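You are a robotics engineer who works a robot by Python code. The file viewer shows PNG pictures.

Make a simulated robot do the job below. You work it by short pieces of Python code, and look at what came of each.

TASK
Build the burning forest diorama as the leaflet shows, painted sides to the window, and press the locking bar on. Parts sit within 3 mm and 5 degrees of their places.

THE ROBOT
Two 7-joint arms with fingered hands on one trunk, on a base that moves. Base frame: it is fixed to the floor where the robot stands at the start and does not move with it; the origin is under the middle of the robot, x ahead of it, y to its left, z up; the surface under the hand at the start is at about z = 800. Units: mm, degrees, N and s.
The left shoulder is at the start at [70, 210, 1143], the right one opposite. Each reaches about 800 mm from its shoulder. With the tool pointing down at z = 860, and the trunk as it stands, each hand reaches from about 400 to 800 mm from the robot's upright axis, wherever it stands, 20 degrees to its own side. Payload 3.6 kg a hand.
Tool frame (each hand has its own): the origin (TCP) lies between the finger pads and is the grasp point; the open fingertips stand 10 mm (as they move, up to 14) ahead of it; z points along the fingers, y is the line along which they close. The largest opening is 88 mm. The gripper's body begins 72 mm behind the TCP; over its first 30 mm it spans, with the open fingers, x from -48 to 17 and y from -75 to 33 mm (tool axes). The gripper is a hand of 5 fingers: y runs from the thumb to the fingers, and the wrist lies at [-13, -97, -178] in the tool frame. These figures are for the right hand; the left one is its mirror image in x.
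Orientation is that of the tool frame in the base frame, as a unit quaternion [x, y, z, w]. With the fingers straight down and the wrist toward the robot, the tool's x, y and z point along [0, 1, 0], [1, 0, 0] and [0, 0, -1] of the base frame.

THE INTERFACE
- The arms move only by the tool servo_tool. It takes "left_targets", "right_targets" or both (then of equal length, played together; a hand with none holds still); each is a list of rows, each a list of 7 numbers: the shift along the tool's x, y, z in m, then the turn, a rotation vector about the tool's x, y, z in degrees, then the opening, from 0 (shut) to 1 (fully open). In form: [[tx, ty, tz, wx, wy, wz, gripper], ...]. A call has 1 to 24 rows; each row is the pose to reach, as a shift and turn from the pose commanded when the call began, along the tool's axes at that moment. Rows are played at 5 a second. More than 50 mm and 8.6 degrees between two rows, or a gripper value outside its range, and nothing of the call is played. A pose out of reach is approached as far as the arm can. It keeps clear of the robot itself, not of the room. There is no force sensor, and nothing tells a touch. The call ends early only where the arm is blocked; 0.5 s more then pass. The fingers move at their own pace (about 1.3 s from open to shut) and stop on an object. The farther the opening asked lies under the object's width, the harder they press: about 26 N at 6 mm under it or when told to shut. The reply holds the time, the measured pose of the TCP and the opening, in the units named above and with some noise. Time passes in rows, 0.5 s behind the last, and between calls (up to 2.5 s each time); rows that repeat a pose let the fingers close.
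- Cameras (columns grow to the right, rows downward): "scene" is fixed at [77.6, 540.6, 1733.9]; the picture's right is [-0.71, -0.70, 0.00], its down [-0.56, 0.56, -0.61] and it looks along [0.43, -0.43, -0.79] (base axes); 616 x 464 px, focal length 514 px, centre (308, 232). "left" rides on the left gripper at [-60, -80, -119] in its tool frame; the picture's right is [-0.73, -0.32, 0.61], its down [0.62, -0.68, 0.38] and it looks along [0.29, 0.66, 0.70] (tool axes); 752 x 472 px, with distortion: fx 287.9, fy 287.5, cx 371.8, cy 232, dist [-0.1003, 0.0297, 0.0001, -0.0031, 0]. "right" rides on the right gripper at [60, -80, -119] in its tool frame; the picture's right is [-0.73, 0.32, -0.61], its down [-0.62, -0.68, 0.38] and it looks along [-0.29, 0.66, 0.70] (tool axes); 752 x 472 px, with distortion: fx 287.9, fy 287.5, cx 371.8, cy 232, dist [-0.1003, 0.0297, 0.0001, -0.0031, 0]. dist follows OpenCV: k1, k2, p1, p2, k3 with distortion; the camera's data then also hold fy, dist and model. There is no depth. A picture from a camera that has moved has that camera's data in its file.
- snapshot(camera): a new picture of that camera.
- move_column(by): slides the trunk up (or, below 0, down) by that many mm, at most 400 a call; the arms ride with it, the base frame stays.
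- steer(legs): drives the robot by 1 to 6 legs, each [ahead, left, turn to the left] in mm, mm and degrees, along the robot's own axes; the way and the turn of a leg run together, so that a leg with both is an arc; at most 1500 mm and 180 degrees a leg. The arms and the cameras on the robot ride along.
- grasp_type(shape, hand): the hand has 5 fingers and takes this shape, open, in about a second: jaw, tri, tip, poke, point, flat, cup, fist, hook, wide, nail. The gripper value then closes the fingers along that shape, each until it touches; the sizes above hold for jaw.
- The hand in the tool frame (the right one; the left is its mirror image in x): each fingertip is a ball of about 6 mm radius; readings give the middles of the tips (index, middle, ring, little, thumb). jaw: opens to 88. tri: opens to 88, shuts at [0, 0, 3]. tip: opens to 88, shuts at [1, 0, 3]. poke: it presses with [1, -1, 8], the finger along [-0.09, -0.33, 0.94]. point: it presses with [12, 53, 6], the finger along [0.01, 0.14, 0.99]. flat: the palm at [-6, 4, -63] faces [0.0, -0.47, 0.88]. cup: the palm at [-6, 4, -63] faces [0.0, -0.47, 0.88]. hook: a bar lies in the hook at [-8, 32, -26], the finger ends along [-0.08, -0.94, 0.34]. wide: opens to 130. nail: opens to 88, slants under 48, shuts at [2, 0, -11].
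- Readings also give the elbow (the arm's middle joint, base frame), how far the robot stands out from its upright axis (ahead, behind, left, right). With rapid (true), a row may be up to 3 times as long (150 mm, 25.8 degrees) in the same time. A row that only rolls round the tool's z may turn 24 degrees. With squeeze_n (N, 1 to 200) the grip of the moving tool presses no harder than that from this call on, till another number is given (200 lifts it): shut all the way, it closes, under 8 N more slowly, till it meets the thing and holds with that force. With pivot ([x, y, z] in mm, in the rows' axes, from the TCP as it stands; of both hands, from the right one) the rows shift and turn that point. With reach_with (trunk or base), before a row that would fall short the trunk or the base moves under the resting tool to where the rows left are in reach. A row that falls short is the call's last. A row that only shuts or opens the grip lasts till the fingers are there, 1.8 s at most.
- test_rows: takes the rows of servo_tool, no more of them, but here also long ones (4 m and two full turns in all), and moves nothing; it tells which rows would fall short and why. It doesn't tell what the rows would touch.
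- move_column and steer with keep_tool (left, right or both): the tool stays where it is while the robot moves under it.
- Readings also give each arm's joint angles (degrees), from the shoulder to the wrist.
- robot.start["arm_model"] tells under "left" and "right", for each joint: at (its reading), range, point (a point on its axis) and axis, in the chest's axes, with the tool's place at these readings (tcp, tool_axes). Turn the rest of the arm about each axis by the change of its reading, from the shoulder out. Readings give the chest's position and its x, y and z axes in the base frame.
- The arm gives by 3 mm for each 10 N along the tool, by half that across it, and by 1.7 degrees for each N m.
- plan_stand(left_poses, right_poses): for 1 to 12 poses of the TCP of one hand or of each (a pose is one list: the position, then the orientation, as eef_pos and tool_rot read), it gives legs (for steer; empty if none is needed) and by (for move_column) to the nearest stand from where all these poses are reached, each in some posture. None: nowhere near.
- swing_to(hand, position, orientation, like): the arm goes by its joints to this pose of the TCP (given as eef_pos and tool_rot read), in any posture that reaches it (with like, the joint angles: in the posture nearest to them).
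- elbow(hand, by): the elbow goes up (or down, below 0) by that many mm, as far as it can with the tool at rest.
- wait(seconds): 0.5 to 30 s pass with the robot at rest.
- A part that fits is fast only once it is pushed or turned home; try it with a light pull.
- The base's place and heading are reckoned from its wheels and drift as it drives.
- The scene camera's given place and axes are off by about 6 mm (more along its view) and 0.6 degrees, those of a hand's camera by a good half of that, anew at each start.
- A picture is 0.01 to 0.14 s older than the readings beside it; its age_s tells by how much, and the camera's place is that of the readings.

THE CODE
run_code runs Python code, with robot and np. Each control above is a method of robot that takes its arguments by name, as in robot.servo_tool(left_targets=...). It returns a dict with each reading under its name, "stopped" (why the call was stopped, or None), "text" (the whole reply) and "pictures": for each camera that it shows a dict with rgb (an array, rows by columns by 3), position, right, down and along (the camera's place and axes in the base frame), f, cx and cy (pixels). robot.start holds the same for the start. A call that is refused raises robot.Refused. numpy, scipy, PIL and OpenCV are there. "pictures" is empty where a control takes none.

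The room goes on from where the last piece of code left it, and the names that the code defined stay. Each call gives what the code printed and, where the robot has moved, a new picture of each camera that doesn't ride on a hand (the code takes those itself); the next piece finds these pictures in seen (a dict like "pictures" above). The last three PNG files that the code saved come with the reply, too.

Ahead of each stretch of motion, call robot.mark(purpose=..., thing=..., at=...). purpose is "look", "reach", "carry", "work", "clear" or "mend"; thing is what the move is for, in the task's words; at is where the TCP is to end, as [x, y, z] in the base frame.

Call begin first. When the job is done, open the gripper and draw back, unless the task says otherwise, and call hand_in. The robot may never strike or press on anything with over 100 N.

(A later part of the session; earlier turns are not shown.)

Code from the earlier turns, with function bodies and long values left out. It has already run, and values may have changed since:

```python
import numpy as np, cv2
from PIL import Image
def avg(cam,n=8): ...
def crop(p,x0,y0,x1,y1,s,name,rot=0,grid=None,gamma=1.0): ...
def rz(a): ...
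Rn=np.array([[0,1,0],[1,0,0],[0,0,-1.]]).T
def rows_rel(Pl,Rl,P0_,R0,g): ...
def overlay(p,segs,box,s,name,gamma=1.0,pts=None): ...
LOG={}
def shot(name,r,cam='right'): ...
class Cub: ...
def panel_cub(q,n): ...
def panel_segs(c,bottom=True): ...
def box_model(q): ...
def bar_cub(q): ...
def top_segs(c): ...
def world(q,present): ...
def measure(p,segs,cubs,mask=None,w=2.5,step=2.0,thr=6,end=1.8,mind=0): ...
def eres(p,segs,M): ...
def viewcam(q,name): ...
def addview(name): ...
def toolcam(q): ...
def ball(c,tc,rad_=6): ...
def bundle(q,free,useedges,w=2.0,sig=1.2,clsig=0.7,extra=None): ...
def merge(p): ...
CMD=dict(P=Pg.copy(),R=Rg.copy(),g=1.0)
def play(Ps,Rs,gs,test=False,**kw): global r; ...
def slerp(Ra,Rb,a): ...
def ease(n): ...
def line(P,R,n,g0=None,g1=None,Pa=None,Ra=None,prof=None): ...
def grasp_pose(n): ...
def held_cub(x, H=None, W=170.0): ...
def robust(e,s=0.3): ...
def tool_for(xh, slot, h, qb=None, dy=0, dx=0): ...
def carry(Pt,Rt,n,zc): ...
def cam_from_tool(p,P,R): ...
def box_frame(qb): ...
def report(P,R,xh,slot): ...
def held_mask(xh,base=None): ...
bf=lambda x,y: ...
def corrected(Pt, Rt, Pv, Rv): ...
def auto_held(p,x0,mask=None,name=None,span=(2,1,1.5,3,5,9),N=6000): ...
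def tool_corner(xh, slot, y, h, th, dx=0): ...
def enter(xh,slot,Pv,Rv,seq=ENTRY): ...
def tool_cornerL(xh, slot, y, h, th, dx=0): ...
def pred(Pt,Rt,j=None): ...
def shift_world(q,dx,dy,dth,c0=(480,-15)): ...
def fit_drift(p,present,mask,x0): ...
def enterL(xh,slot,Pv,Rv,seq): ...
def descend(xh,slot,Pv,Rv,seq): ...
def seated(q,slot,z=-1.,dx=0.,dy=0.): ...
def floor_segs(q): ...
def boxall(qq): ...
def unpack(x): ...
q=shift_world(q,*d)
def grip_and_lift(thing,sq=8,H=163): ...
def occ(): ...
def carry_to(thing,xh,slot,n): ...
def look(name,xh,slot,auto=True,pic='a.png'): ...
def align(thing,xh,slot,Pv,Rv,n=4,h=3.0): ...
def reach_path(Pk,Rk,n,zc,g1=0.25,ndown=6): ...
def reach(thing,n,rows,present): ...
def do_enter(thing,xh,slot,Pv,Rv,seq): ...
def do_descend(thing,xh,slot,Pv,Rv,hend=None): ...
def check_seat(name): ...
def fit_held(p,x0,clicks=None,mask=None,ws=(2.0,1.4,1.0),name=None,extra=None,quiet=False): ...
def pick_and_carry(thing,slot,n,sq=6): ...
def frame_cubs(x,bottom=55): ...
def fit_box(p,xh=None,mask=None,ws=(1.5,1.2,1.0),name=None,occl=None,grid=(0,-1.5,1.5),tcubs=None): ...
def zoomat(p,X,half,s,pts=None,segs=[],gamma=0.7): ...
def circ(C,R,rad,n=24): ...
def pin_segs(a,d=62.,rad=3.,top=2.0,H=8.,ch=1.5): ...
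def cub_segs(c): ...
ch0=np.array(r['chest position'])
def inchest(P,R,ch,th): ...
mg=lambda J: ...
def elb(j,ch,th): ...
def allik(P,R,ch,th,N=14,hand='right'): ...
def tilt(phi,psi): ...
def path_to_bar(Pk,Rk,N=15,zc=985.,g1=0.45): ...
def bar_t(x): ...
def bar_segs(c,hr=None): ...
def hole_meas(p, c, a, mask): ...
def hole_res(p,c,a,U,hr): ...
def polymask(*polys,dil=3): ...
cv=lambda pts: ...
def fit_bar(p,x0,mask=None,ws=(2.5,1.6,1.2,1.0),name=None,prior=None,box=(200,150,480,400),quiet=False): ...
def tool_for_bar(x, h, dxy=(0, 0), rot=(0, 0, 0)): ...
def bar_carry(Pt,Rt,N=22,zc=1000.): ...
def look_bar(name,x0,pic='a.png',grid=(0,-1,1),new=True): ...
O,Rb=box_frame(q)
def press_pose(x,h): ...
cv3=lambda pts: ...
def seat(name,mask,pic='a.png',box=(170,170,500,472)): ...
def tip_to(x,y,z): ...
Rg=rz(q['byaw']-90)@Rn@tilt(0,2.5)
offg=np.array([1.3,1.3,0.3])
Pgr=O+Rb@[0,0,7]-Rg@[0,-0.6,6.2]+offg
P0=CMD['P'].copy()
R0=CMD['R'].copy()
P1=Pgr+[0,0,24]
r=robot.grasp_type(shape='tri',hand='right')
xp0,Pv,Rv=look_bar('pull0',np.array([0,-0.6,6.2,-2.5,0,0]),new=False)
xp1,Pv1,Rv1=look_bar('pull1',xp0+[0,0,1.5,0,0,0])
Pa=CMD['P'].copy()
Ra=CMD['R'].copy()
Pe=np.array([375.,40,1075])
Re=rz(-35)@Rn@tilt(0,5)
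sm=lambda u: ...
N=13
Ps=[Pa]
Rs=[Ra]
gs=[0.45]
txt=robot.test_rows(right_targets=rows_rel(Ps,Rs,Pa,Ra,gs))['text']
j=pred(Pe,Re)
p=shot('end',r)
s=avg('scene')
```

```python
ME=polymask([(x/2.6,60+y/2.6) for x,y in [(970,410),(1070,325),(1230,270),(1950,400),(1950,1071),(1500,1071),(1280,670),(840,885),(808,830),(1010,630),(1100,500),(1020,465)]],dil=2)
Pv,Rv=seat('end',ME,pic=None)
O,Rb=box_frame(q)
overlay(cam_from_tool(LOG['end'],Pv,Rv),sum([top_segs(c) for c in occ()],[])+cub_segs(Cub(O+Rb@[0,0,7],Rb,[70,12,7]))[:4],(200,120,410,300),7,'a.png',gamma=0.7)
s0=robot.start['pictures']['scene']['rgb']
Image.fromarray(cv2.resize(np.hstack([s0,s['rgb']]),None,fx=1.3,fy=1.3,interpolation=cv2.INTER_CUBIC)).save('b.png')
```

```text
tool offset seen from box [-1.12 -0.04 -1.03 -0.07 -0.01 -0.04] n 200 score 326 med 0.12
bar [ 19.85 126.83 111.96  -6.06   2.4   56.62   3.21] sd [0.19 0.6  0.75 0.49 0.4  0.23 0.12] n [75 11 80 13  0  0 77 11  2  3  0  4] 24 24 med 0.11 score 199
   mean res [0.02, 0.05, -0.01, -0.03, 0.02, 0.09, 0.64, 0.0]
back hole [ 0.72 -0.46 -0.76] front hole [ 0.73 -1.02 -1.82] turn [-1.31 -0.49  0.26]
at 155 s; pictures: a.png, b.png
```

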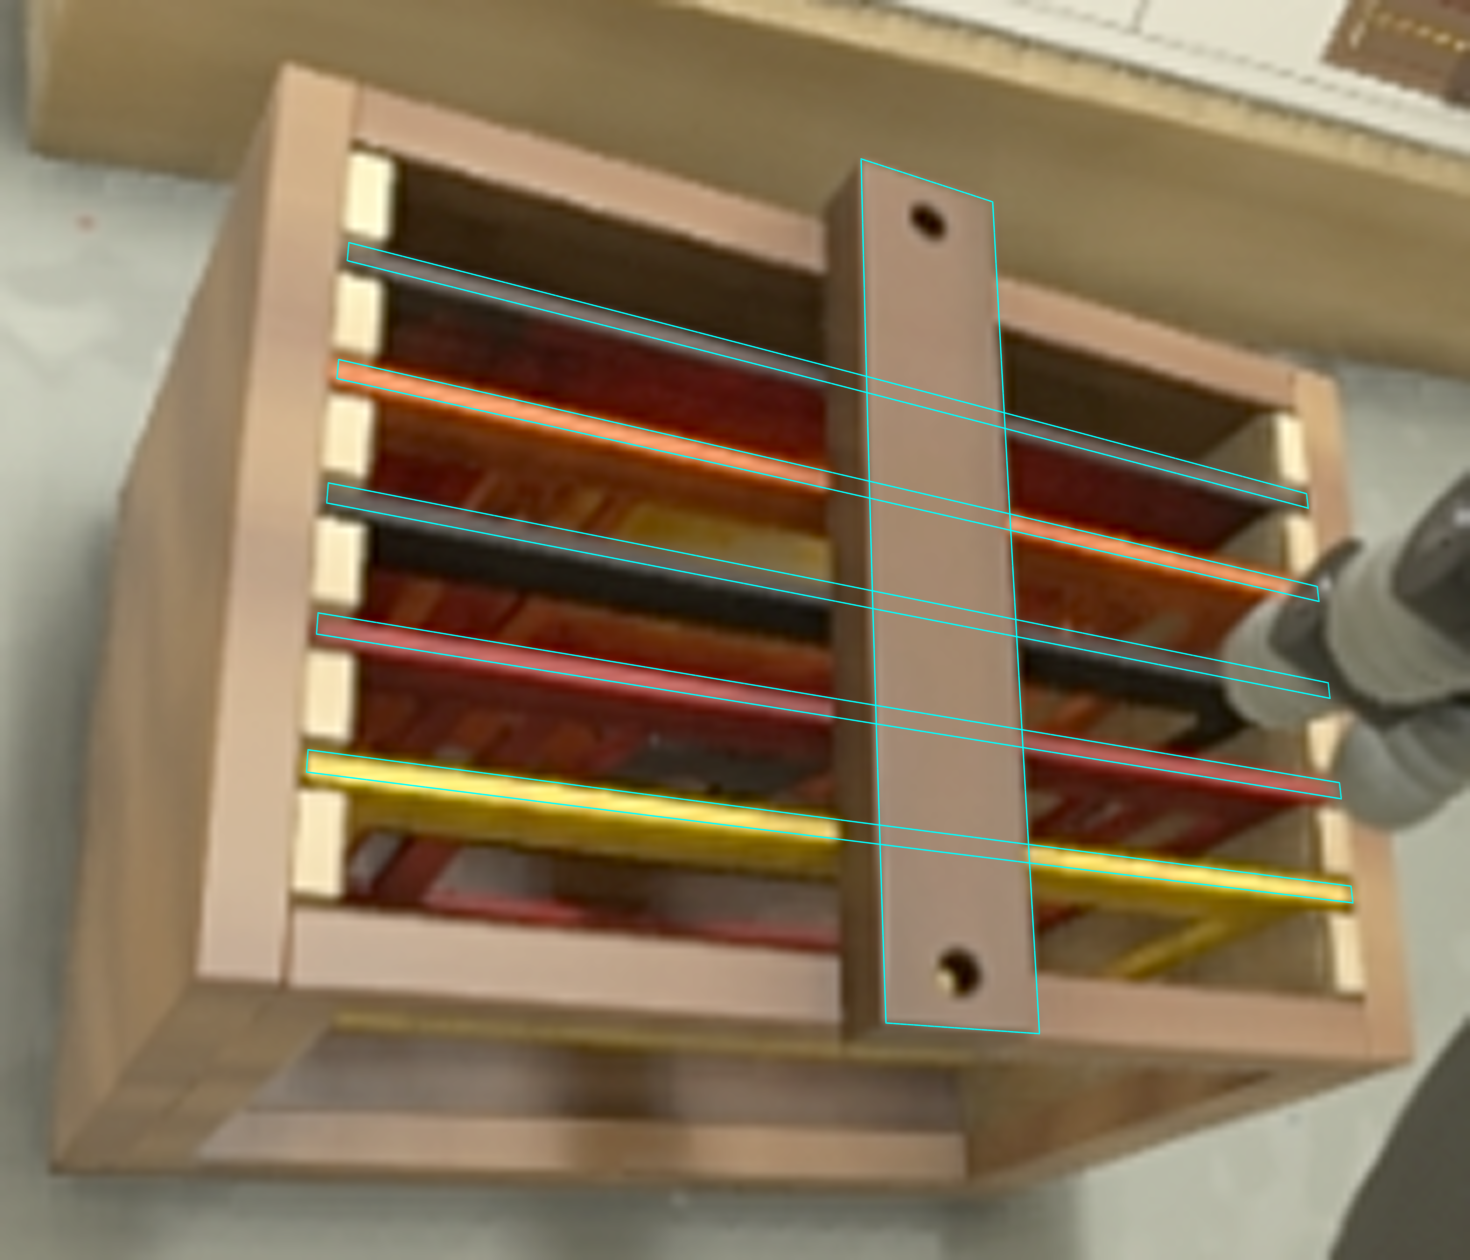

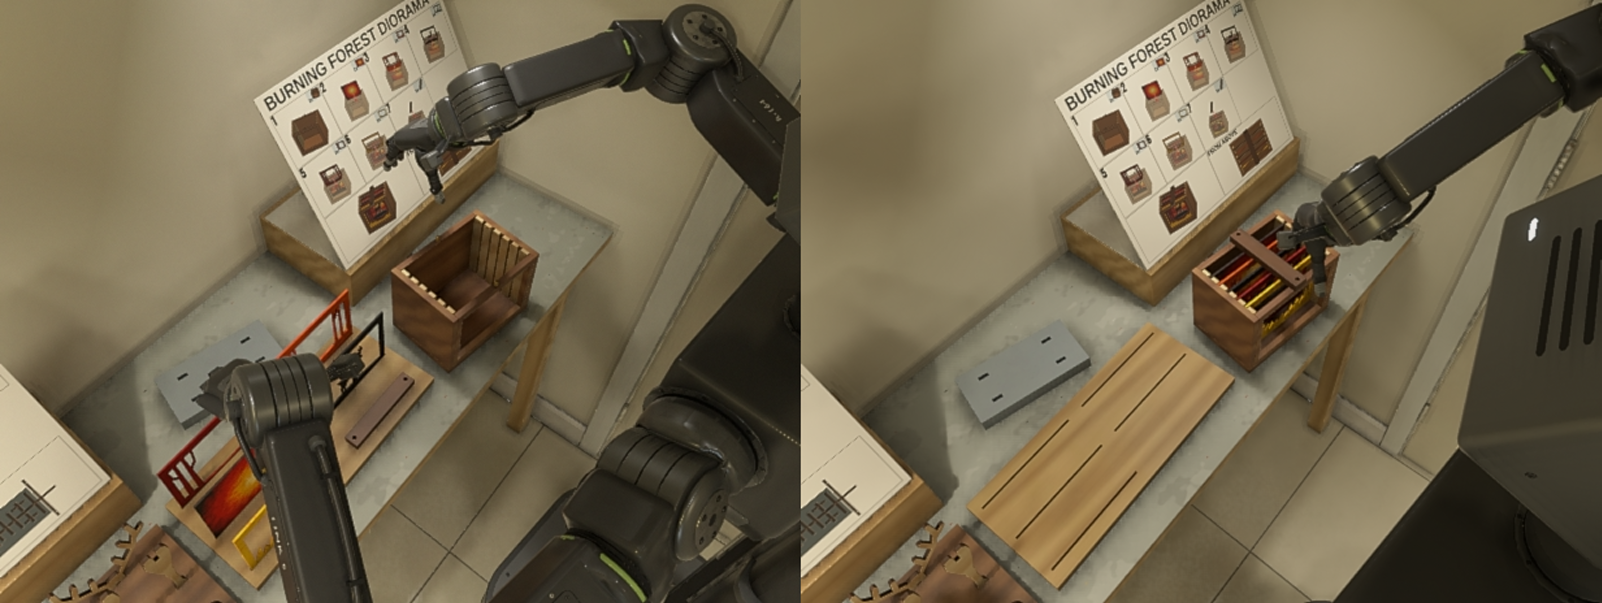

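Request:
hand_in()

```text
Handed in.
```

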